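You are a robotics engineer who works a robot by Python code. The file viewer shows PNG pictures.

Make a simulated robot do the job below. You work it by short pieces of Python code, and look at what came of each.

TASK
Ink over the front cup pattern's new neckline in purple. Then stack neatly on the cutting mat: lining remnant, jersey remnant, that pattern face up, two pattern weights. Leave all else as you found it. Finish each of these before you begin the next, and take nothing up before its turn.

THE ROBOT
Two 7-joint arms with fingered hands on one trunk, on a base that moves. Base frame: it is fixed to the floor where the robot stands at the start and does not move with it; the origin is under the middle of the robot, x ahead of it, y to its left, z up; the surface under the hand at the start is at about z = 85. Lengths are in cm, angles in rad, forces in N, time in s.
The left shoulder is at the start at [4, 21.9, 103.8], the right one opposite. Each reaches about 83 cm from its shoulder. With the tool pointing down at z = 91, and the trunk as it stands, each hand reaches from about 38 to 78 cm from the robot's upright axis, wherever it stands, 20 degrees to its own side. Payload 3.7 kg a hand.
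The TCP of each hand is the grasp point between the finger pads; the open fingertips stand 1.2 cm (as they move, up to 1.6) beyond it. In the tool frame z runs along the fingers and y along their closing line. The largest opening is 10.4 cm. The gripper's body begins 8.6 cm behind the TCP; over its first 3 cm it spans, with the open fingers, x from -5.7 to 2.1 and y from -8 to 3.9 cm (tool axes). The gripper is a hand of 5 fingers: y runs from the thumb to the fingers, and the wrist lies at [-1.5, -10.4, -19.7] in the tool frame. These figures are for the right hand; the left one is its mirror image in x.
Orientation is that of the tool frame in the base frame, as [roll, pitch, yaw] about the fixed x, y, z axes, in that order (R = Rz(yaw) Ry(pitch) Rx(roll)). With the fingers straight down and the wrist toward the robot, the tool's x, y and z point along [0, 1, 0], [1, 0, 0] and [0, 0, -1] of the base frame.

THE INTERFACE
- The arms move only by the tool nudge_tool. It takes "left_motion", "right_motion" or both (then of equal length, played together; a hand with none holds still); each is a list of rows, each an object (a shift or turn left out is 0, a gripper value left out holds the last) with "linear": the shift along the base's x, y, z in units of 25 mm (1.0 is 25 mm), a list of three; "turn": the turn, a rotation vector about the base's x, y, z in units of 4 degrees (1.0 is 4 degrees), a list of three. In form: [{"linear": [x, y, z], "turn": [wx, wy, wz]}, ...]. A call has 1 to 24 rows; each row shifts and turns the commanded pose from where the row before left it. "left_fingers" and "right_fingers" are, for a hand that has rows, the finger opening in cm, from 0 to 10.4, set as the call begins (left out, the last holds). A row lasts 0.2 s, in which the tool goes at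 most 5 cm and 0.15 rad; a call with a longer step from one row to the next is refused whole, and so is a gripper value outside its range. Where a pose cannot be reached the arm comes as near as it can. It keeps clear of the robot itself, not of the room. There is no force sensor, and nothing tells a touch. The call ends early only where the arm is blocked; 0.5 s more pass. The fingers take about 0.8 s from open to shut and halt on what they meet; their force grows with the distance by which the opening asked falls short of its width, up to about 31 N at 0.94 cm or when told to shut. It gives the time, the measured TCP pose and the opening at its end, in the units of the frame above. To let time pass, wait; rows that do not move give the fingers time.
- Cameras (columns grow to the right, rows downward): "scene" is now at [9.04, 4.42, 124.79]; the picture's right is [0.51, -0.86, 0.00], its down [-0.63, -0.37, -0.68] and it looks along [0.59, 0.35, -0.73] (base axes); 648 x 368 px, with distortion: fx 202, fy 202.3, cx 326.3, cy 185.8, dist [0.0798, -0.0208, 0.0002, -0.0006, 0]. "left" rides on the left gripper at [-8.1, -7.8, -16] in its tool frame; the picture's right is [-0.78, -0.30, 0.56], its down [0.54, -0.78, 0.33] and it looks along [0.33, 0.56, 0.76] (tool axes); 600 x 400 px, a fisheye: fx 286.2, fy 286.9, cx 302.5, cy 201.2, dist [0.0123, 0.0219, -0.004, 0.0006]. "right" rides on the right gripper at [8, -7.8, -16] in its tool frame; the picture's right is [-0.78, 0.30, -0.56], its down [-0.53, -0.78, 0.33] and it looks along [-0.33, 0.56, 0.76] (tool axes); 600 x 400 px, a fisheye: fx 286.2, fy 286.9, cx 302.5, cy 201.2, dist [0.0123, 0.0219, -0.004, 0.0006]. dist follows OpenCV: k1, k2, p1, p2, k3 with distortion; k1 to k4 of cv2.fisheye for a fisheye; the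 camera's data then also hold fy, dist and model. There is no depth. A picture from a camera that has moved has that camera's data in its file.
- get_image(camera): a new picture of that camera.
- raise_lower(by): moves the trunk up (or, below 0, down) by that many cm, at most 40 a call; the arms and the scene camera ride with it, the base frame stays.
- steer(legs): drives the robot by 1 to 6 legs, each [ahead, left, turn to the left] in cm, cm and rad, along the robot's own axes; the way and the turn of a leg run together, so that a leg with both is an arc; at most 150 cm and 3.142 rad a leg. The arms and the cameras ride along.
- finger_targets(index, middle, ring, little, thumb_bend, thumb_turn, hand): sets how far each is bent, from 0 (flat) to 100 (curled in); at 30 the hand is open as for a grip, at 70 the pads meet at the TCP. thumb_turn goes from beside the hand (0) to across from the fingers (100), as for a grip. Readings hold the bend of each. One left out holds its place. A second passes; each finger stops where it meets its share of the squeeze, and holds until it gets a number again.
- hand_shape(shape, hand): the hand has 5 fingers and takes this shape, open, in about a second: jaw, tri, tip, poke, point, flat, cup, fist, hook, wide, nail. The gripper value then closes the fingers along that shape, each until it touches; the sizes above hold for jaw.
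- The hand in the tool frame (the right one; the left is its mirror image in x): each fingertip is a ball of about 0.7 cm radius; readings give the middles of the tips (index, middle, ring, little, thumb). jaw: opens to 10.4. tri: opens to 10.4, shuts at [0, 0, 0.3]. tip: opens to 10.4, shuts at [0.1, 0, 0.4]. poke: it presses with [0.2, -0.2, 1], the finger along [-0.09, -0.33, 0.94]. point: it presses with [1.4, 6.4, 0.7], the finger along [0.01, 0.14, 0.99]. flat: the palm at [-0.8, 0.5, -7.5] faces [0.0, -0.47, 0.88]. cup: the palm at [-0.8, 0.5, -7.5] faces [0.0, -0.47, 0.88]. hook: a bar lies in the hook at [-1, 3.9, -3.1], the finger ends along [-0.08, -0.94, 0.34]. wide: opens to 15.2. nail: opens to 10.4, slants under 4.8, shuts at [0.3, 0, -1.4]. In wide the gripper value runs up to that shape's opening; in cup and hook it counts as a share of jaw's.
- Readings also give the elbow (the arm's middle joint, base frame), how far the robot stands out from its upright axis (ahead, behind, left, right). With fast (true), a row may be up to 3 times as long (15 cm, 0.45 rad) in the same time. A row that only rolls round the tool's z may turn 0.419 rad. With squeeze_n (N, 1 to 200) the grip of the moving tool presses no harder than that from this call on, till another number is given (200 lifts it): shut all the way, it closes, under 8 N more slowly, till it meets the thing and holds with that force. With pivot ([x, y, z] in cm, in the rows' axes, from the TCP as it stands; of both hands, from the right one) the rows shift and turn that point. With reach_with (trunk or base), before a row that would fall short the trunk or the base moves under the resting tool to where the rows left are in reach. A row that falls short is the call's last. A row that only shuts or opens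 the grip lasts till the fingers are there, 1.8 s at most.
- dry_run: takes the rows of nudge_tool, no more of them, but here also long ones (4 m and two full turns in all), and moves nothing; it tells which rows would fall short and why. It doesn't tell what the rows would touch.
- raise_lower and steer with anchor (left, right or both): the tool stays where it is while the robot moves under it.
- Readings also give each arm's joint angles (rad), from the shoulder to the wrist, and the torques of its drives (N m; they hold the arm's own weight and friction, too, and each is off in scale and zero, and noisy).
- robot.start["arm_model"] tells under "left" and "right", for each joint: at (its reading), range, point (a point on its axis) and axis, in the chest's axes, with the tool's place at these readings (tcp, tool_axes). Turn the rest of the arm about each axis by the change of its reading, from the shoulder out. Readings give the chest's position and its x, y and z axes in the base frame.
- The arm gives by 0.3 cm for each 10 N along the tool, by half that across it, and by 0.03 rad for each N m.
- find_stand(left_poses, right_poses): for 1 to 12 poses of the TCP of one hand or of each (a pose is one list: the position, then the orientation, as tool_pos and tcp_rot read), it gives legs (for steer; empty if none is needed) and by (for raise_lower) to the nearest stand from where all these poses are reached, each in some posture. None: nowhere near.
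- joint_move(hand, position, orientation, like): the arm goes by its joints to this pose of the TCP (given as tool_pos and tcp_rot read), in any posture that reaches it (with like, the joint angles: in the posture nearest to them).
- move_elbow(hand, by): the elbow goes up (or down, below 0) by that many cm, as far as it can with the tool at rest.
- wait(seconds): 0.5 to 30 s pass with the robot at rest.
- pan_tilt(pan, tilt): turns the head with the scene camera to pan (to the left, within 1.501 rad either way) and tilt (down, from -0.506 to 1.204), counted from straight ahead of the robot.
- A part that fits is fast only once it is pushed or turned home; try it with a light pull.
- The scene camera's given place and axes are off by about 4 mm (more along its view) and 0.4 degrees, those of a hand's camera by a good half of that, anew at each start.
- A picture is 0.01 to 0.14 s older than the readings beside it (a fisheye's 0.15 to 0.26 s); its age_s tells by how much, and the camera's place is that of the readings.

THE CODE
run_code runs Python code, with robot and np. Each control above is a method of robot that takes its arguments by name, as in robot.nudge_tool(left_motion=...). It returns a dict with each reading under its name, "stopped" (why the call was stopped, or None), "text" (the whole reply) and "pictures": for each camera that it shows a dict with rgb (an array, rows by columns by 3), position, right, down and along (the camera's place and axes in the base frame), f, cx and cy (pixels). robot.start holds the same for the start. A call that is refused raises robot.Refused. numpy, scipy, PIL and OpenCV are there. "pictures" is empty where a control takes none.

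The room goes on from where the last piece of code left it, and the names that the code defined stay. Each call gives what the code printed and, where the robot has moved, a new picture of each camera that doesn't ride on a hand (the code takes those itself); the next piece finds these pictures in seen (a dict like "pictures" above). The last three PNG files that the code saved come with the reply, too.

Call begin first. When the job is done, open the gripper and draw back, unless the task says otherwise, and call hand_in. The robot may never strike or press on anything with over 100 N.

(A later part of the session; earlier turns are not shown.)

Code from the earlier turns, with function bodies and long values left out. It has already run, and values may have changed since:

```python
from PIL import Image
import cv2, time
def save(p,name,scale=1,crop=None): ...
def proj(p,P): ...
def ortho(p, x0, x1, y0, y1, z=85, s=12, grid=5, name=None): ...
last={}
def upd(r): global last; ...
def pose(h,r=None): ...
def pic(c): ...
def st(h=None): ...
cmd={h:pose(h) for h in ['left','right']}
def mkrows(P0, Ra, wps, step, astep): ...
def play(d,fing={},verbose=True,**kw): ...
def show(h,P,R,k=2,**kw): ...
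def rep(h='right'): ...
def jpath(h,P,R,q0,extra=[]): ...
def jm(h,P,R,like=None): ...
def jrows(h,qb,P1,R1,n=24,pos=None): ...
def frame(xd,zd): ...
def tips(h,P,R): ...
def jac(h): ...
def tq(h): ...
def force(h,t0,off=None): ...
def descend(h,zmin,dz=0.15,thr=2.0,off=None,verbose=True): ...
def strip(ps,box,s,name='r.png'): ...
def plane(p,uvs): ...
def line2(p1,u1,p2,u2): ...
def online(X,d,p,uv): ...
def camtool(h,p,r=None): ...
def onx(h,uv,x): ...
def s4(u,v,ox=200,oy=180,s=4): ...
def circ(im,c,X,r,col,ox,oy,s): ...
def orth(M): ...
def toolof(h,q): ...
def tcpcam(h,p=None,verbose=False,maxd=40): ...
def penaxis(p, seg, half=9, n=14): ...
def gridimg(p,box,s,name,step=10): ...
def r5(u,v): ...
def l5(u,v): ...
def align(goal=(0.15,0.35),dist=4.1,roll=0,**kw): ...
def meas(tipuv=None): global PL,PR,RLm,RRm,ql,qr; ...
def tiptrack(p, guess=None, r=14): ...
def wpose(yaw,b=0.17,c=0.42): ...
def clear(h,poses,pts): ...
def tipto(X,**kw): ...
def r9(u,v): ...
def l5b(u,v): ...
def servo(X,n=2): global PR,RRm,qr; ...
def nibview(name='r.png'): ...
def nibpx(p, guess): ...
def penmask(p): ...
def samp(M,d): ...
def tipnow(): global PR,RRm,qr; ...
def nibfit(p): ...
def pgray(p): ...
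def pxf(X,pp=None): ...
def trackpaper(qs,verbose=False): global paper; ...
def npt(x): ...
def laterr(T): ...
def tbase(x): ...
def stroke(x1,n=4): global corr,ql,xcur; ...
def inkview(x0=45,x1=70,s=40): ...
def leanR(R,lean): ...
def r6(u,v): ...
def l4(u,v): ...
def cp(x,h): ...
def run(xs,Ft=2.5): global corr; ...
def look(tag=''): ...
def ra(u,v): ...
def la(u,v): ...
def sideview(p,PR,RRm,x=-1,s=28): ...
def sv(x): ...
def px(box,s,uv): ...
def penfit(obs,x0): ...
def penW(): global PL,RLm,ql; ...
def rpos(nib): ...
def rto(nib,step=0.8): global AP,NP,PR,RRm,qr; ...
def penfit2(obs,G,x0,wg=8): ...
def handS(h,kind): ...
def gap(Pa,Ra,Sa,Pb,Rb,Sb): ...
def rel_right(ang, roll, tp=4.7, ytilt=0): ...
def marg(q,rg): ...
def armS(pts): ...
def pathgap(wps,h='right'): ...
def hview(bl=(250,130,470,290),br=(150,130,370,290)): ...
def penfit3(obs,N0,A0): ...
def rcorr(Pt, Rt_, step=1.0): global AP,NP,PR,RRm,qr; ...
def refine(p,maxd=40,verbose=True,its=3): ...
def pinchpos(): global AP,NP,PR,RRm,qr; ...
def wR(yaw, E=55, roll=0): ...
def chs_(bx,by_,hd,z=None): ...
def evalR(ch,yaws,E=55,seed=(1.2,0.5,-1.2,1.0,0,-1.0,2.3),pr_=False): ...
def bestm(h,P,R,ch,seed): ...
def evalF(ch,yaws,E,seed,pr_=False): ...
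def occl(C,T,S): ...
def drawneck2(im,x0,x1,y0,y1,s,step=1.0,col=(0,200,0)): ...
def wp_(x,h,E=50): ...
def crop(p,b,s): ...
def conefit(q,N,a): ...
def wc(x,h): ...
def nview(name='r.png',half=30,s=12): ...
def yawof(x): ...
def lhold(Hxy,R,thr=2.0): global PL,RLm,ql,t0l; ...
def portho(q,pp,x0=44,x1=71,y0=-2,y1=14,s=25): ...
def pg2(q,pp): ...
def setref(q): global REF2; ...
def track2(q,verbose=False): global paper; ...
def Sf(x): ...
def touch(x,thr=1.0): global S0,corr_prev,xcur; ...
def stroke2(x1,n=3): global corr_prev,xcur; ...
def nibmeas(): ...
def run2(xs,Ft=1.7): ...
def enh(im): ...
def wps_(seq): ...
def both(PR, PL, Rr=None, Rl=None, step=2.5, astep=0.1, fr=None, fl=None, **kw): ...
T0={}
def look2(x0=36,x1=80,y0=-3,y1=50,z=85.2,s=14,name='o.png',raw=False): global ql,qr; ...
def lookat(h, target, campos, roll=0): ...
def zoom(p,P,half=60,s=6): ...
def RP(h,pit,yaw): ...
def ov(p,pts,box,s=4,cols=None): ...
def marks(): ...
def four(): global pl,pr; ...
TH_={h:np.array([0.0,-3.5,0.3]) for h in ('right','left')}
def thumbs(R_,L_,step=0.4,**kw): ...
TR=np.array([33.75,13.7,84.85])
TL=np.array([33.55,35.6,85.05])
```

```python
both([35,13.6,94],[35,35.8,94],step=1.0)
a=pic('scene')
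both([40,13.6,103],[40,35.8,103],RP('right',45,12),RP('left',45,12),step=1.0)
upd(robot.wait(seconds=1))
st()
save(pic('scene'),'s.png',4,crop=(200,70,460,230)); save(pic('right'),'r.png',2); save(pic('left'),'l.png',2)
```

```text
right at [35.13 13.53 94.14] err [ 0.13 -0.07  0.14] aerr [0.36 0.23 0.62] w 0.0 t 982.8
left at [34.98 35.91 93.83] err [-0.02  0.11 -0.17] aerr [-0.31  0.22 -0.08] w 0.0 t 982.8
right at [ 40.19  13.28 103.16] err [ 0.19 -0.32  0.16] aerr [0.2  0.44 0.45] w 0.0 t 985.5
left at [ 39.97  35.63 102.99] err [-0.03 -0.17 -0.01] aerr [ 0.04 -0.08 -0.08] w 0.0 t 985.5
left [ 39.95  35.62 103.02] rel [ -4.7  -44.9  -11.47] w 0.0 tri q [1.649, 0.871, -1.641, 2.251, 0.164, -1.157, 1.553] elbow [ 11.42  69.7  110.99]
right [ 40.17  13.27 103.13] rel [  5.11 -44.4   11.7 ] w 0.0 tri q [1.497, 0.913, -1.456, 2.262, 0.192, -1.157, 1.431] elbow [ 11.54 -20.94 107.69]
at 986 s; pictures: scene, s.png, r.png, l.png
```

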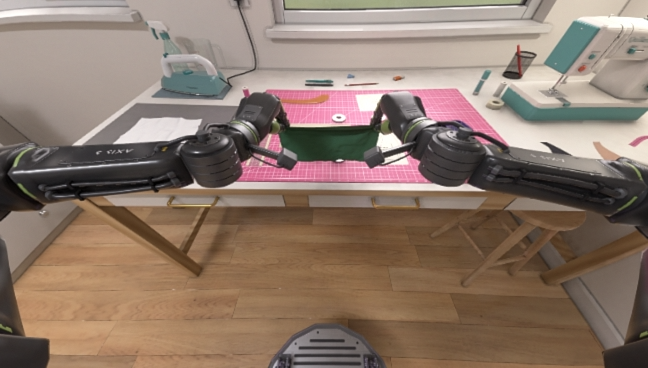

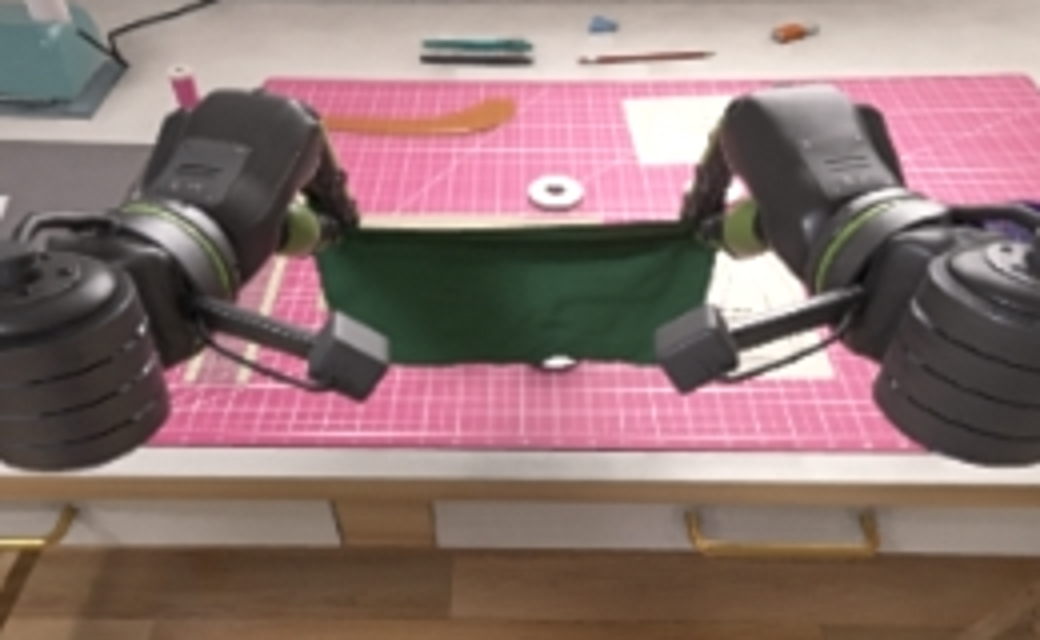

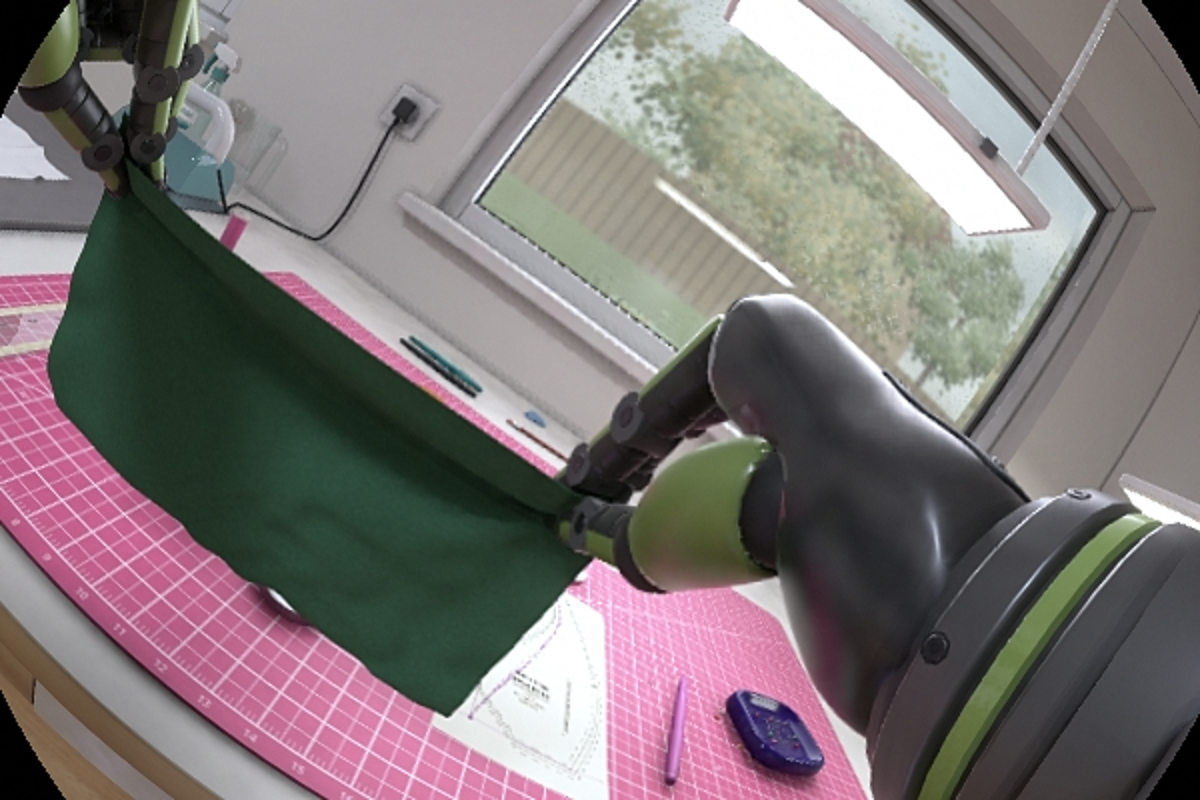

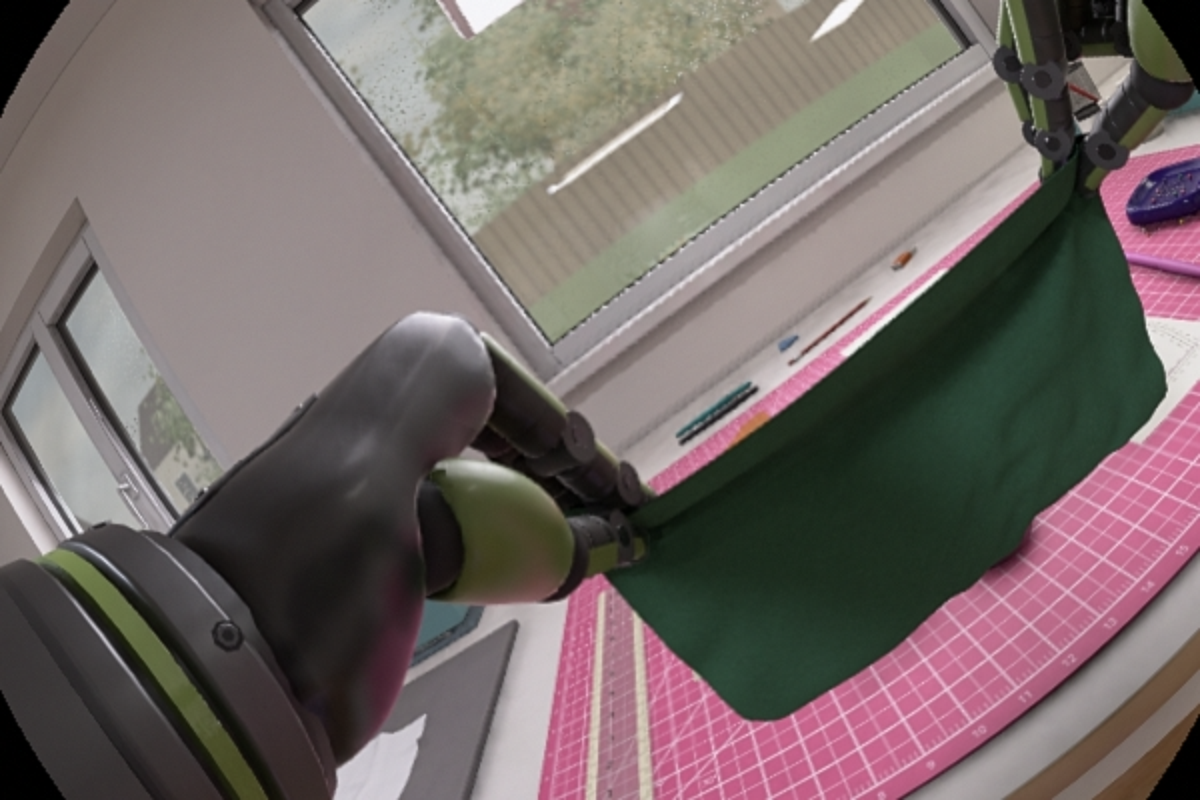

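```python
pr=pic('right'); pl=pic('left')
qr=refine(pr,maxd=60); ql=refine(pl,maxd=60)
def gam(a,g=0.55): return (255*(a/255.)**g).astype(np.uint8)
a=gam(np.array(Image.fromarray(pr['rgb'][60:380,0:320]).resize((960,960),Image.BICUBIC))); b=gam(np.array(Image.fromarray(pl['rgb'][60:380,280:600]).resize((960,960),Image.BICUBIC)))
Image.fromarray(np.hstack([a,b])).save('z.png')
def gmask(p):
    a=p['rgb'].astype(float); r,g,b=a[...,0],a[...,1],a[...,2]
    m=((g>r*1.15)&(g>b*1.1)&(g-r>6)&(r<b*1.25)&(g<150)).astype(np.uint8)
    m=cv2.morphologyEx(m,cv2.MORPH_OPEN,np.ones((3,3),np.uint8)); m=cv2.morphologyEx(m,cv2.MORPH_CLOSE,np.ones((5,5),np.uint8))
    n,lab,stt,_=cv2.connectedComponentsWithStats(m); k=1+np.argmax(stt[1:,4]); return (lab==k).astype(np.uint8)
# vertical plane views
def vortho(p,x,y0,y1,z0,z1,s=25):
    ys=y1-(np.arange(int((y1-y0)*s))+.5)/s; zs=z1-(np.arange(int((z1-z0)*s))+.5)/s
    Z,Y=np.meshgrid(zs,ys,indexing='ij'); uv=proj(p,np.stack([np.full_like(Y,x),Y,Z],-1)).astype(np.float32)
    im=gam(cv2.remap(p['rgb'],uv[...,0],uv[...,1],cv2.INTER_CUBIC))
    for z in np.arange(np.ceil(z0/2)*2,z1,2):
        r=int((z1-z)*s); cv2.putText(im,'%g'%z,(2,r+4),0,0.45,(0,0,255),1)
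        for y in np.arange(np.ceil(y0/5)*5,y1,5): cv2.drawMarker(im,(int((y1-y)*s),r),(0,0,255),cv2.MARKER_CROSS,7,1)
    for y in np.arange(np.ceil(y0/5)*5,y1,5): cv2.putText(im,'%g'%y,(int((y1-y)*s)-8,12),0,0.45,(0,0,255),1)
    return im
Image.fromarray(np.hstack([vortho(ql,41,8,42,84,106),vortho(qr,41,8,42,84,106)])).save('v.png')
```

```text
n 192 / 204 dpos [ 0.03 -0.28 -0.06]
n 145 / 148 dpos [ 0.34 -0.07  0.19]
at 986 s; pictures: z.png, v.png
```

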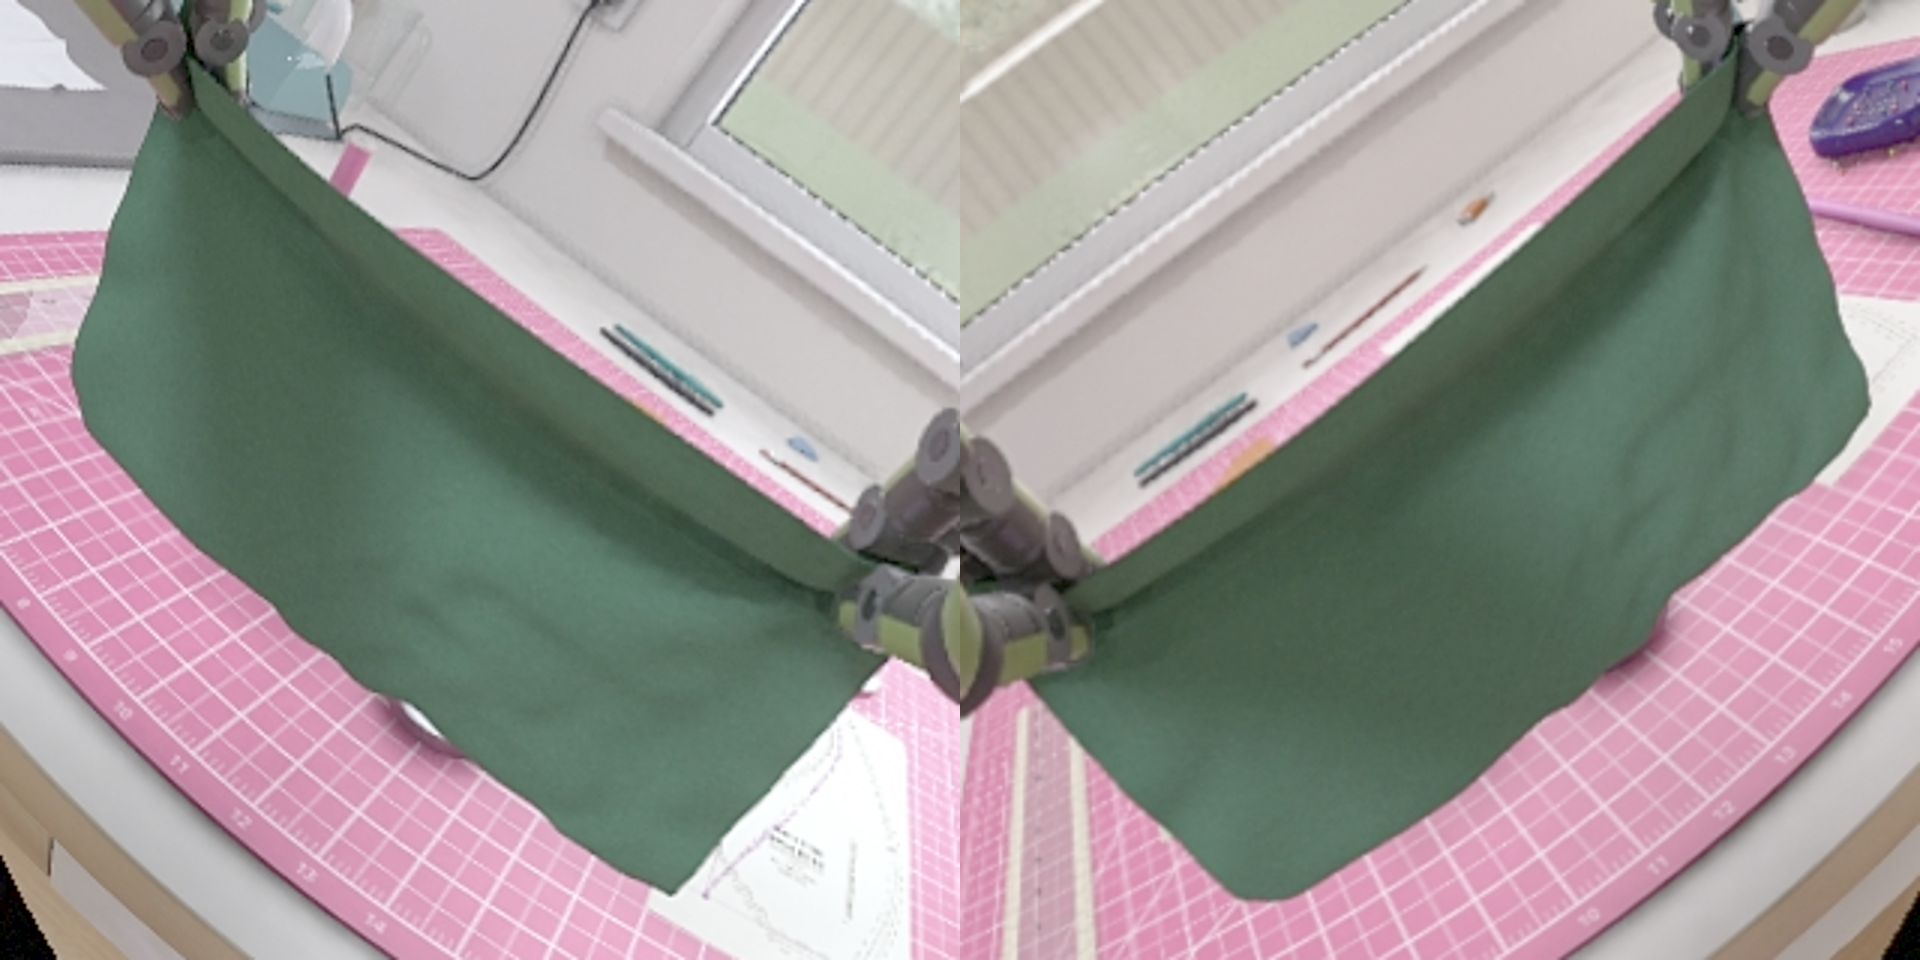

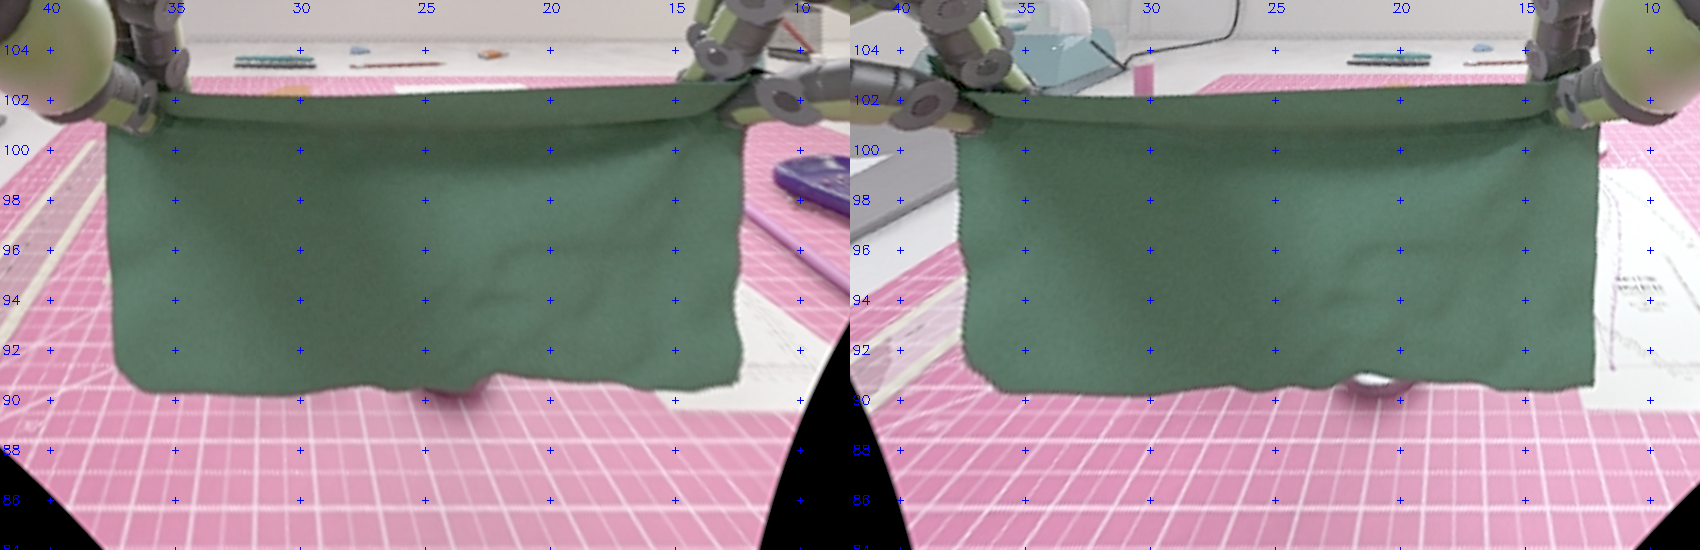

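```python
both([50,18.3,102],[50,40.5,102],step=1.2,verbose=False)
both([67.3,18.3,100],[67.3,40.5,100],step=1.2)
upd(robot.wait(seconds=1.5)); st()
pr=pic('right'); pl=pic('left')
qr=refine(pr,maxd=60); ql=refine(pl,maxd=60)
print(toolof('right',qr)[0],toolof('left',ql)[0])
Image.fromarray(np.hstack([vortho(ql,68.4,13,47,83,103),vortho(qr,68.4,13,47,83,103)])).save('v.png')
save(pr,'r.png',2); save(pl,'l.png',2)
```

```text
right at [ 67.45  17.89 100.12] err [ 0.15 -0.41  0.12] aerr [0.14 0.43 0.45] w 0.0 t 993.1
left at [67.41 40.49 99.87] err [ 0.11 -0.01 -0.13] aerr [ 0.04 -0.08 -0.08] w 0.0 t 993.1
left [67.43 40.49 99.82] rel [ -4.73 -44.9  -11.39] w 0.0 tri q [1.555, 0.41, -1.667, 0.89, 0.243, -0.26, 1.407] elbow [ 19.2   57.6  109.14]
right [ 67.48  17.88 100.08] rel [  5.11 -44.34  11.7 ] w 0.0 tri q [1.489, 0.257, -1.489, 0.85, 0.253, -0.405, 1.253] elbow [ 21.4   -2.99 107.38]
n 89 / 92 dpos [-0.15 -0.13 -0.1 ]
n 70 / 77 dpos [ 0.16 -0.08  0.15]
[67.45 18.08 99.83] [67.69 40.59 99.87]
at 995 s; pictures: scene, v.png, r.png, l.png
```

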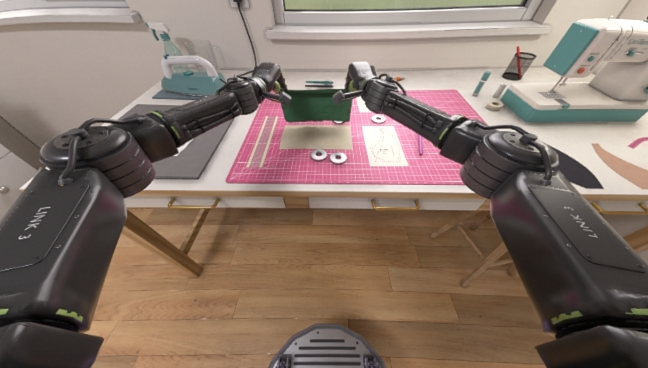

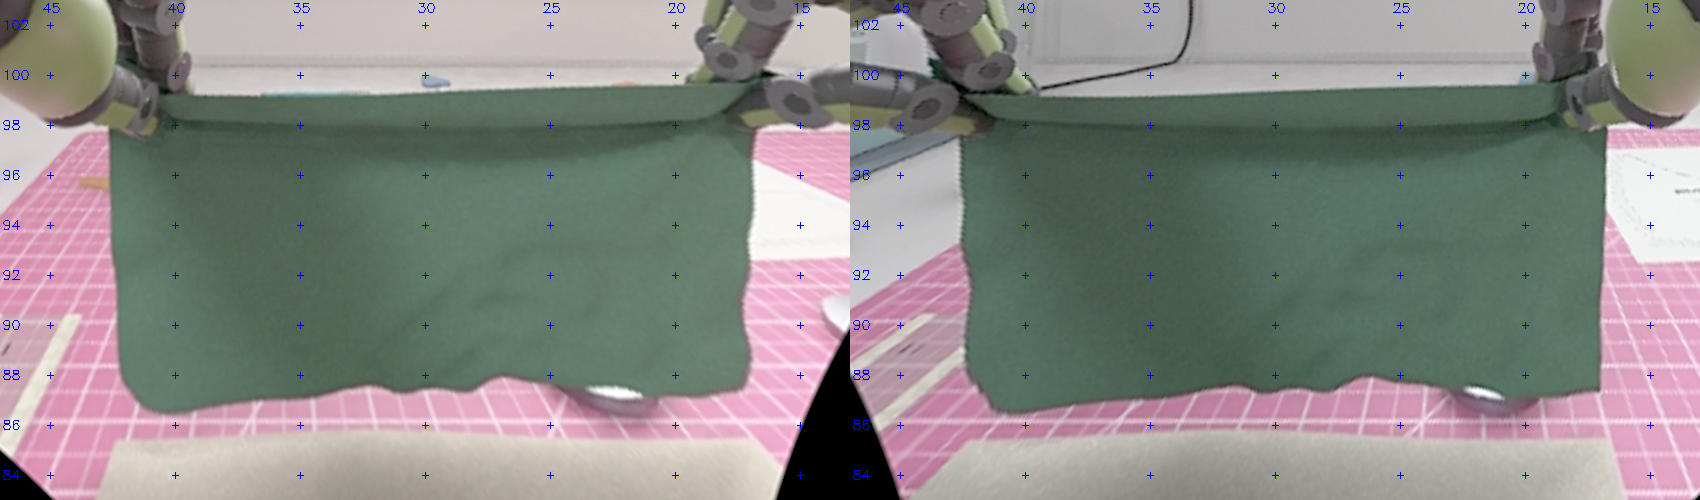

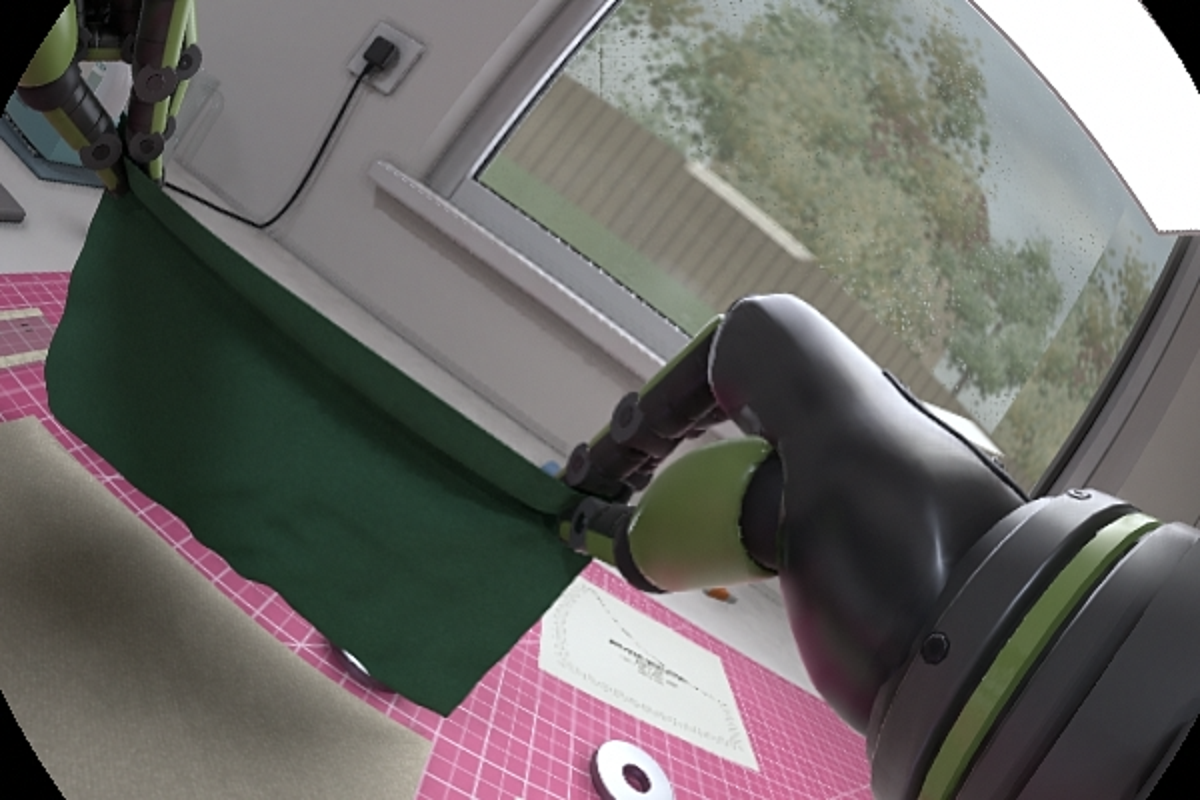

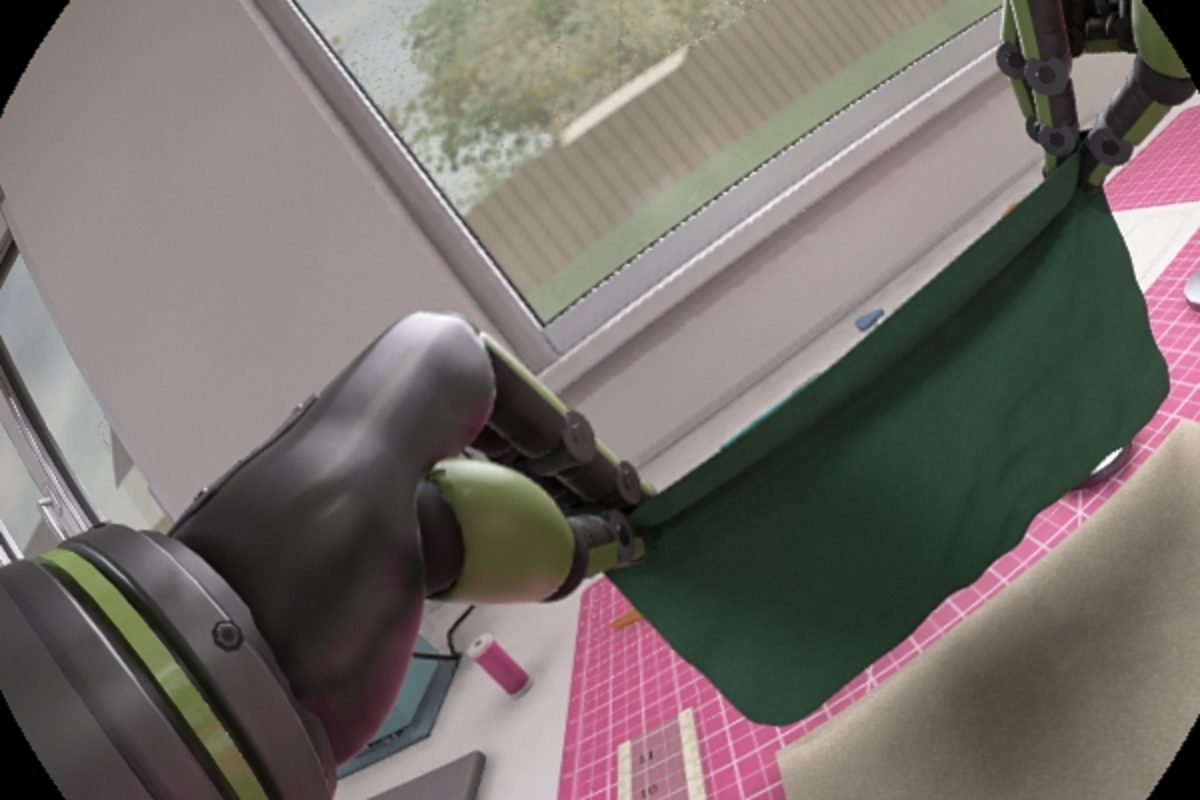

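```python
YR,YL=18.3,40.45
def lay(pts,step=0.4):
    d={h:mkrows(*cmd[h],[([x,y,z+dz],None) for x,z in pts],step,0.1) for h,y,dz in (('right',YR,0),('left',YL,0.15))}
    return play(d)
lay([(67.3,98.5),(66.8,97.6),(65.4,96.3),(63.5,94.8)])
def laylook(x):
    global pr,pl,qr,ql
    pr=pic('right'); pl=pic('left')
    try: qr=refine(pr,maxd=60)
    except Exception as e: qr=pr; print(e)
    try: ql=refine(pl,maxd=60)
    except Exception as e: ql=pl; print(e)
    Image.fromarray(gam(np.hstack([ortho(ql,48,76,11,48,z=85.35,s=20),ortho(qr,48,76,11,48,z=85.35,s=20)]),0.7)).save('o.png')
    Image.fromarray(gam(np.hstack([pl['rgb'][50:400,220:600],pr['rgb'][50:400,0:380]]),0.7)).resize((1520,700),Image.BICUBIC).save('z.png')
    save(pic('scene'),'s.png',6,crop=(250,85,400,175))
laylook(0)
```

```text
right at [63.75 17.89 94.84] err [ 0.25 -0.41  0.04] aerr [0.19 0.5  0.45] w 0.0 t 1001.2
left at [63.55 40.39 94.91] err [ 0.05 -0.06 -0.04] aerr [-0.01 -0.07 -0.02] w 0.0 t 1001.2
n 100 / 105 dpos [-0.11 -0.2  -0.08]
n 44 / 47 dpos [0.16 0.   0.26]
at 1003 s; pictures: scene, o.png, z.png, s.png
```

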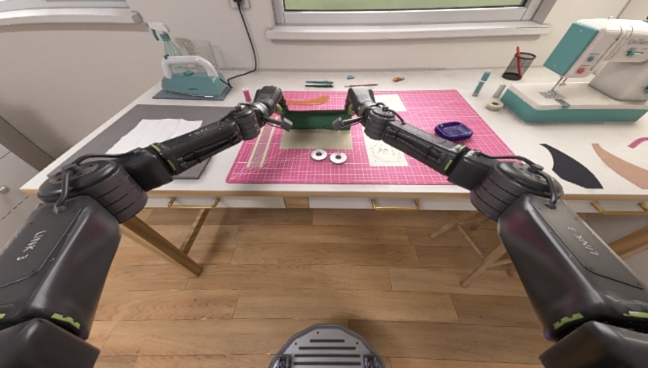

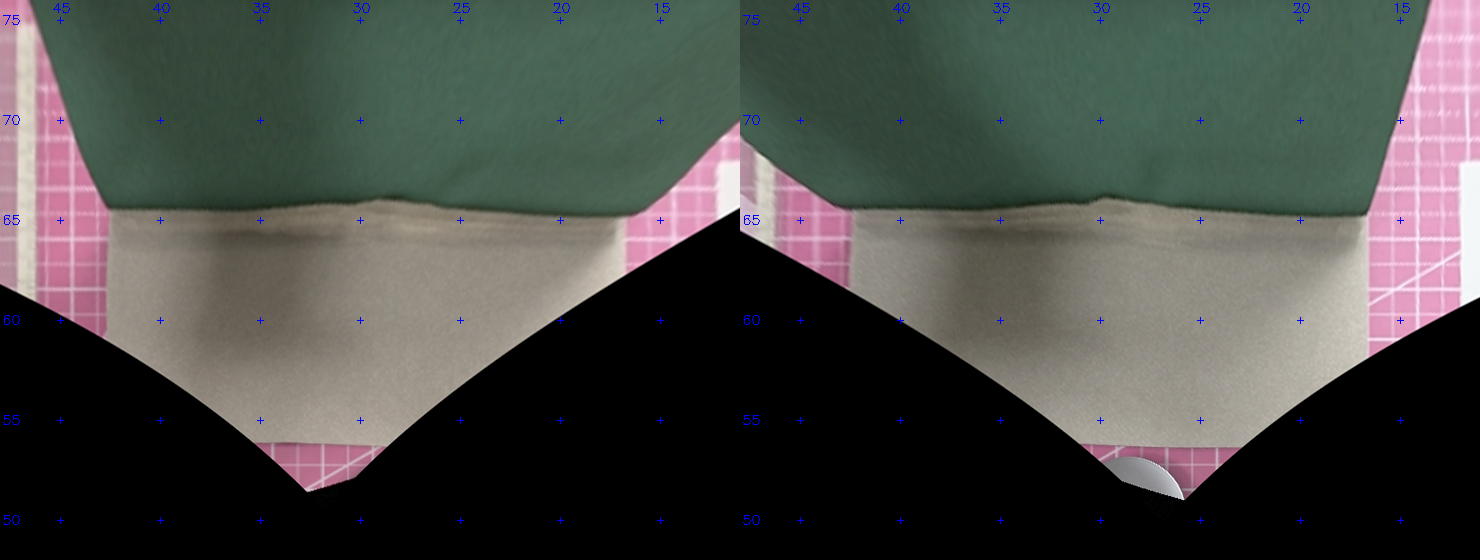

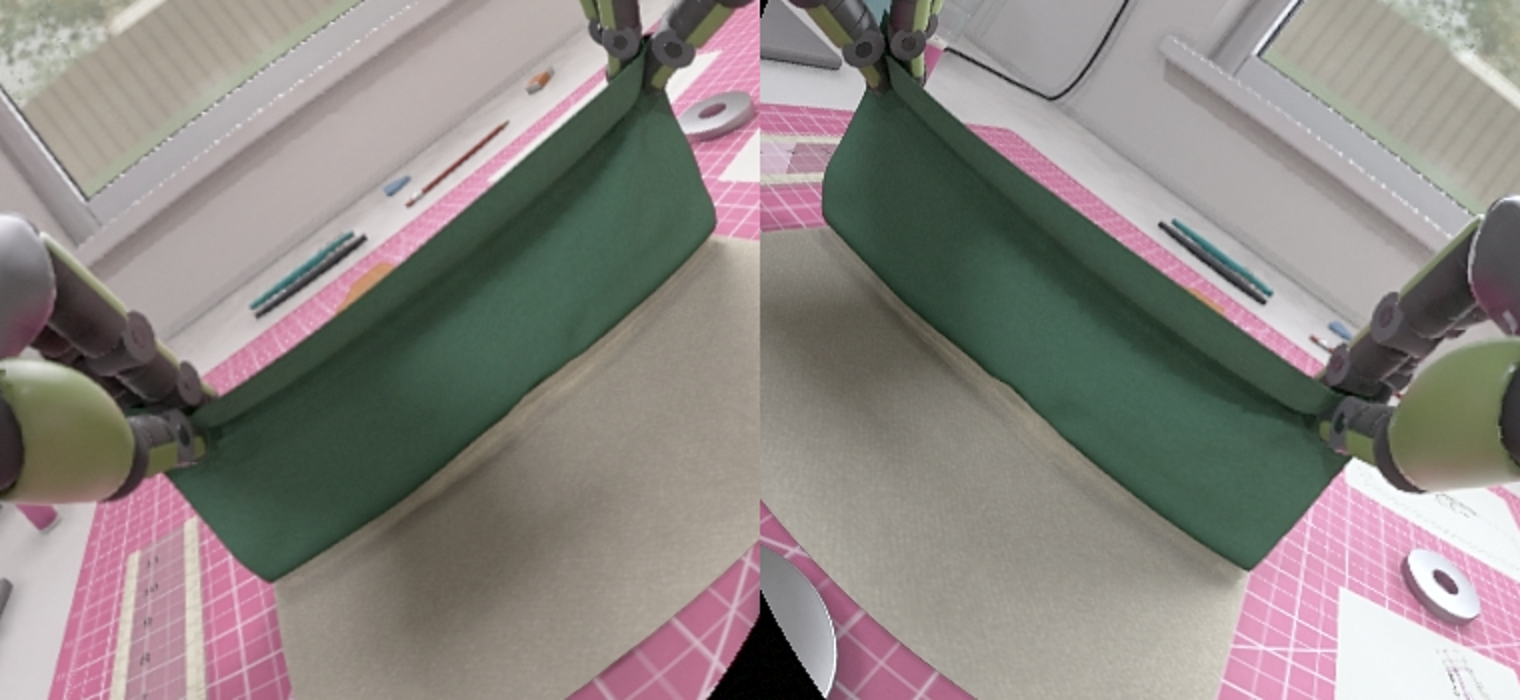

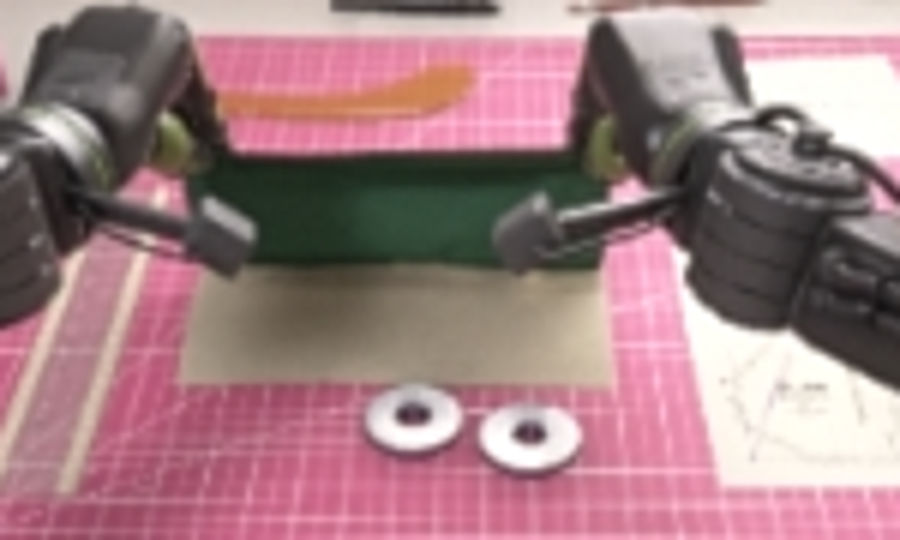

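```python
lay([(61.7,93.35),(59.6,91.35),(57.7,89.35)])
laylook(0)
```

```text
right at [57.8  17.85 89.45] err [ 0.1  -0.45  0.1 ] aerr [0.19 0.5  0.39] w 0.0 t 1010.2
left at [57.75 40.34 89.42] err [ 0.05 -0.11 -0.08] aerr [-0.04 -0.18 -0.14] w 0.0 t 1010.2
n 102 / 119 dpos [ 0.07 -0.08  0.08]
n 112 / 125 dpos [ 0.19 -0.12  0.24]
at 1010 s; pictures: scene, o.png, z.png, s.png
```

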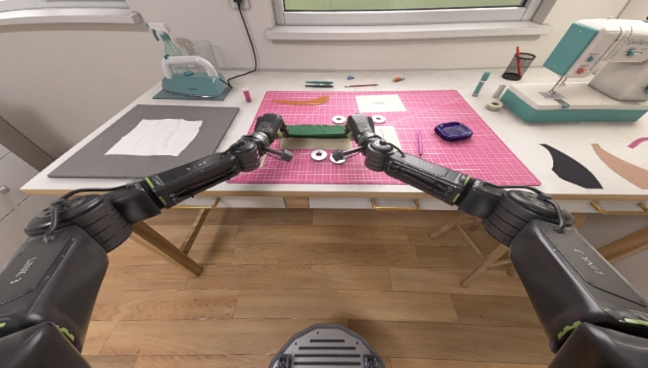

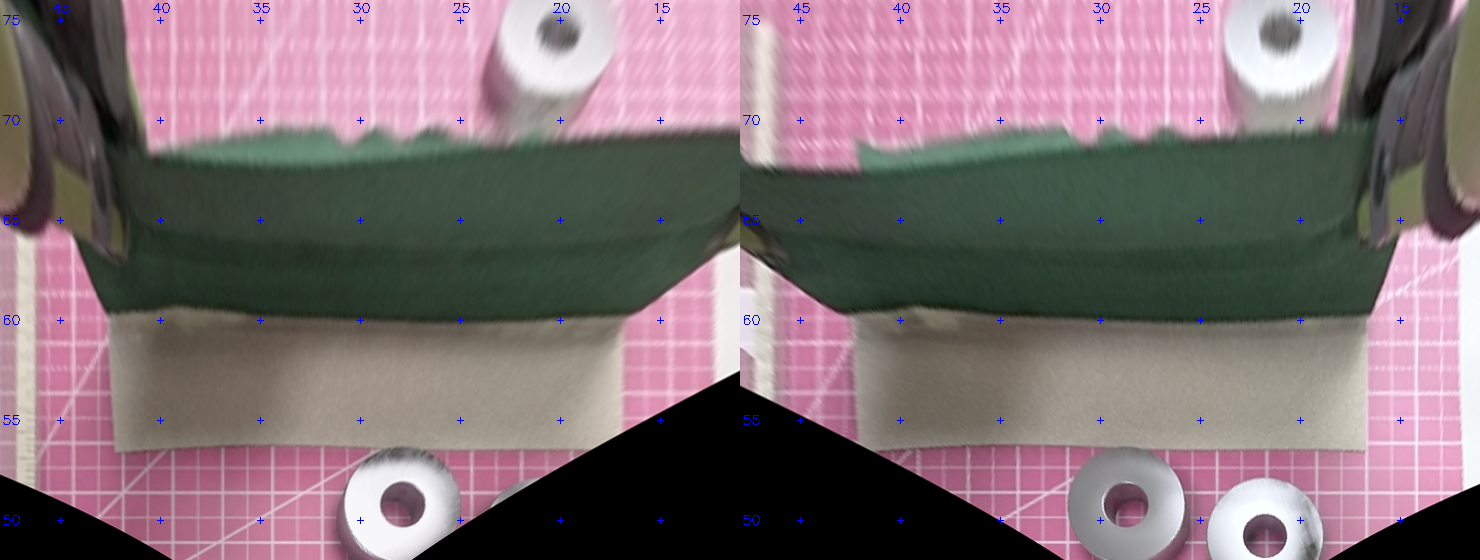

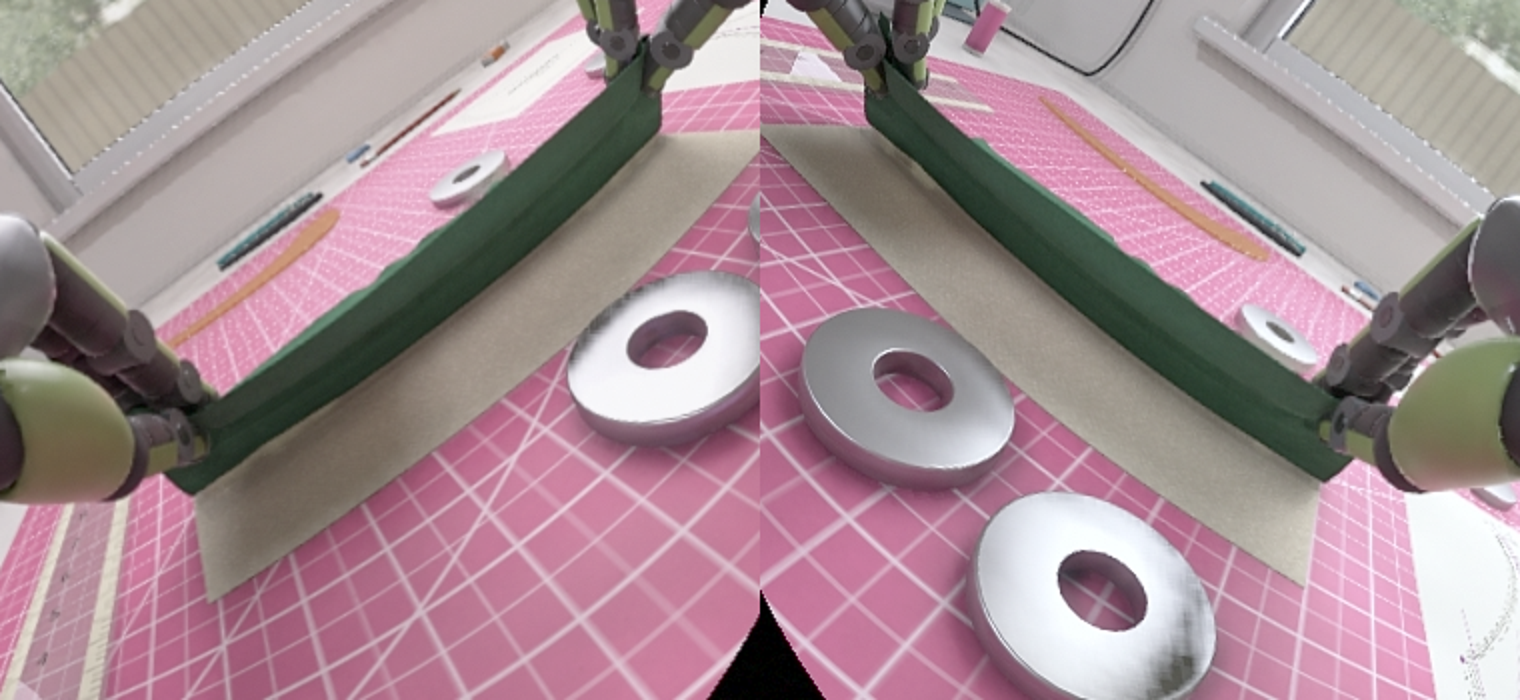

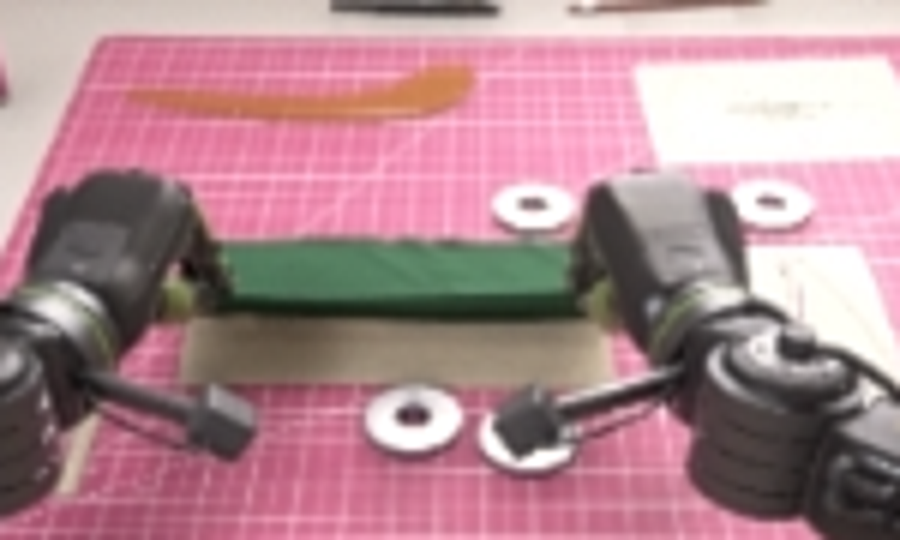

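```python
lay([(56.4,88.0),(55.45,87.25)],step=0.3)
laylook(0); print([tips(h,*pose(h))[4] for h in ('right','left')])
```

```text
right at [55.55 18.01 87.54] err [ 0.1  -0.29  0.29] aerr [0.19 0.5  0.45] w 0.0 t 1013.0
left at [55.57 40.44 87.29] err [ 0.12 -0.01 -0.11] aerr [-0.09 -0.17 -0.08] w 0.0 t 1013.0
n 89 / 105 dpos [-0.18 -0.12 -0.11]
n 94 / 104 dpos [0.25 0.03 0.15]
[array([55.24, 17.95, 86.81]), array([55.49, 40.56, 86.54])]
at 1015 s; pictures: scene, o.png, z.png, s.png
```

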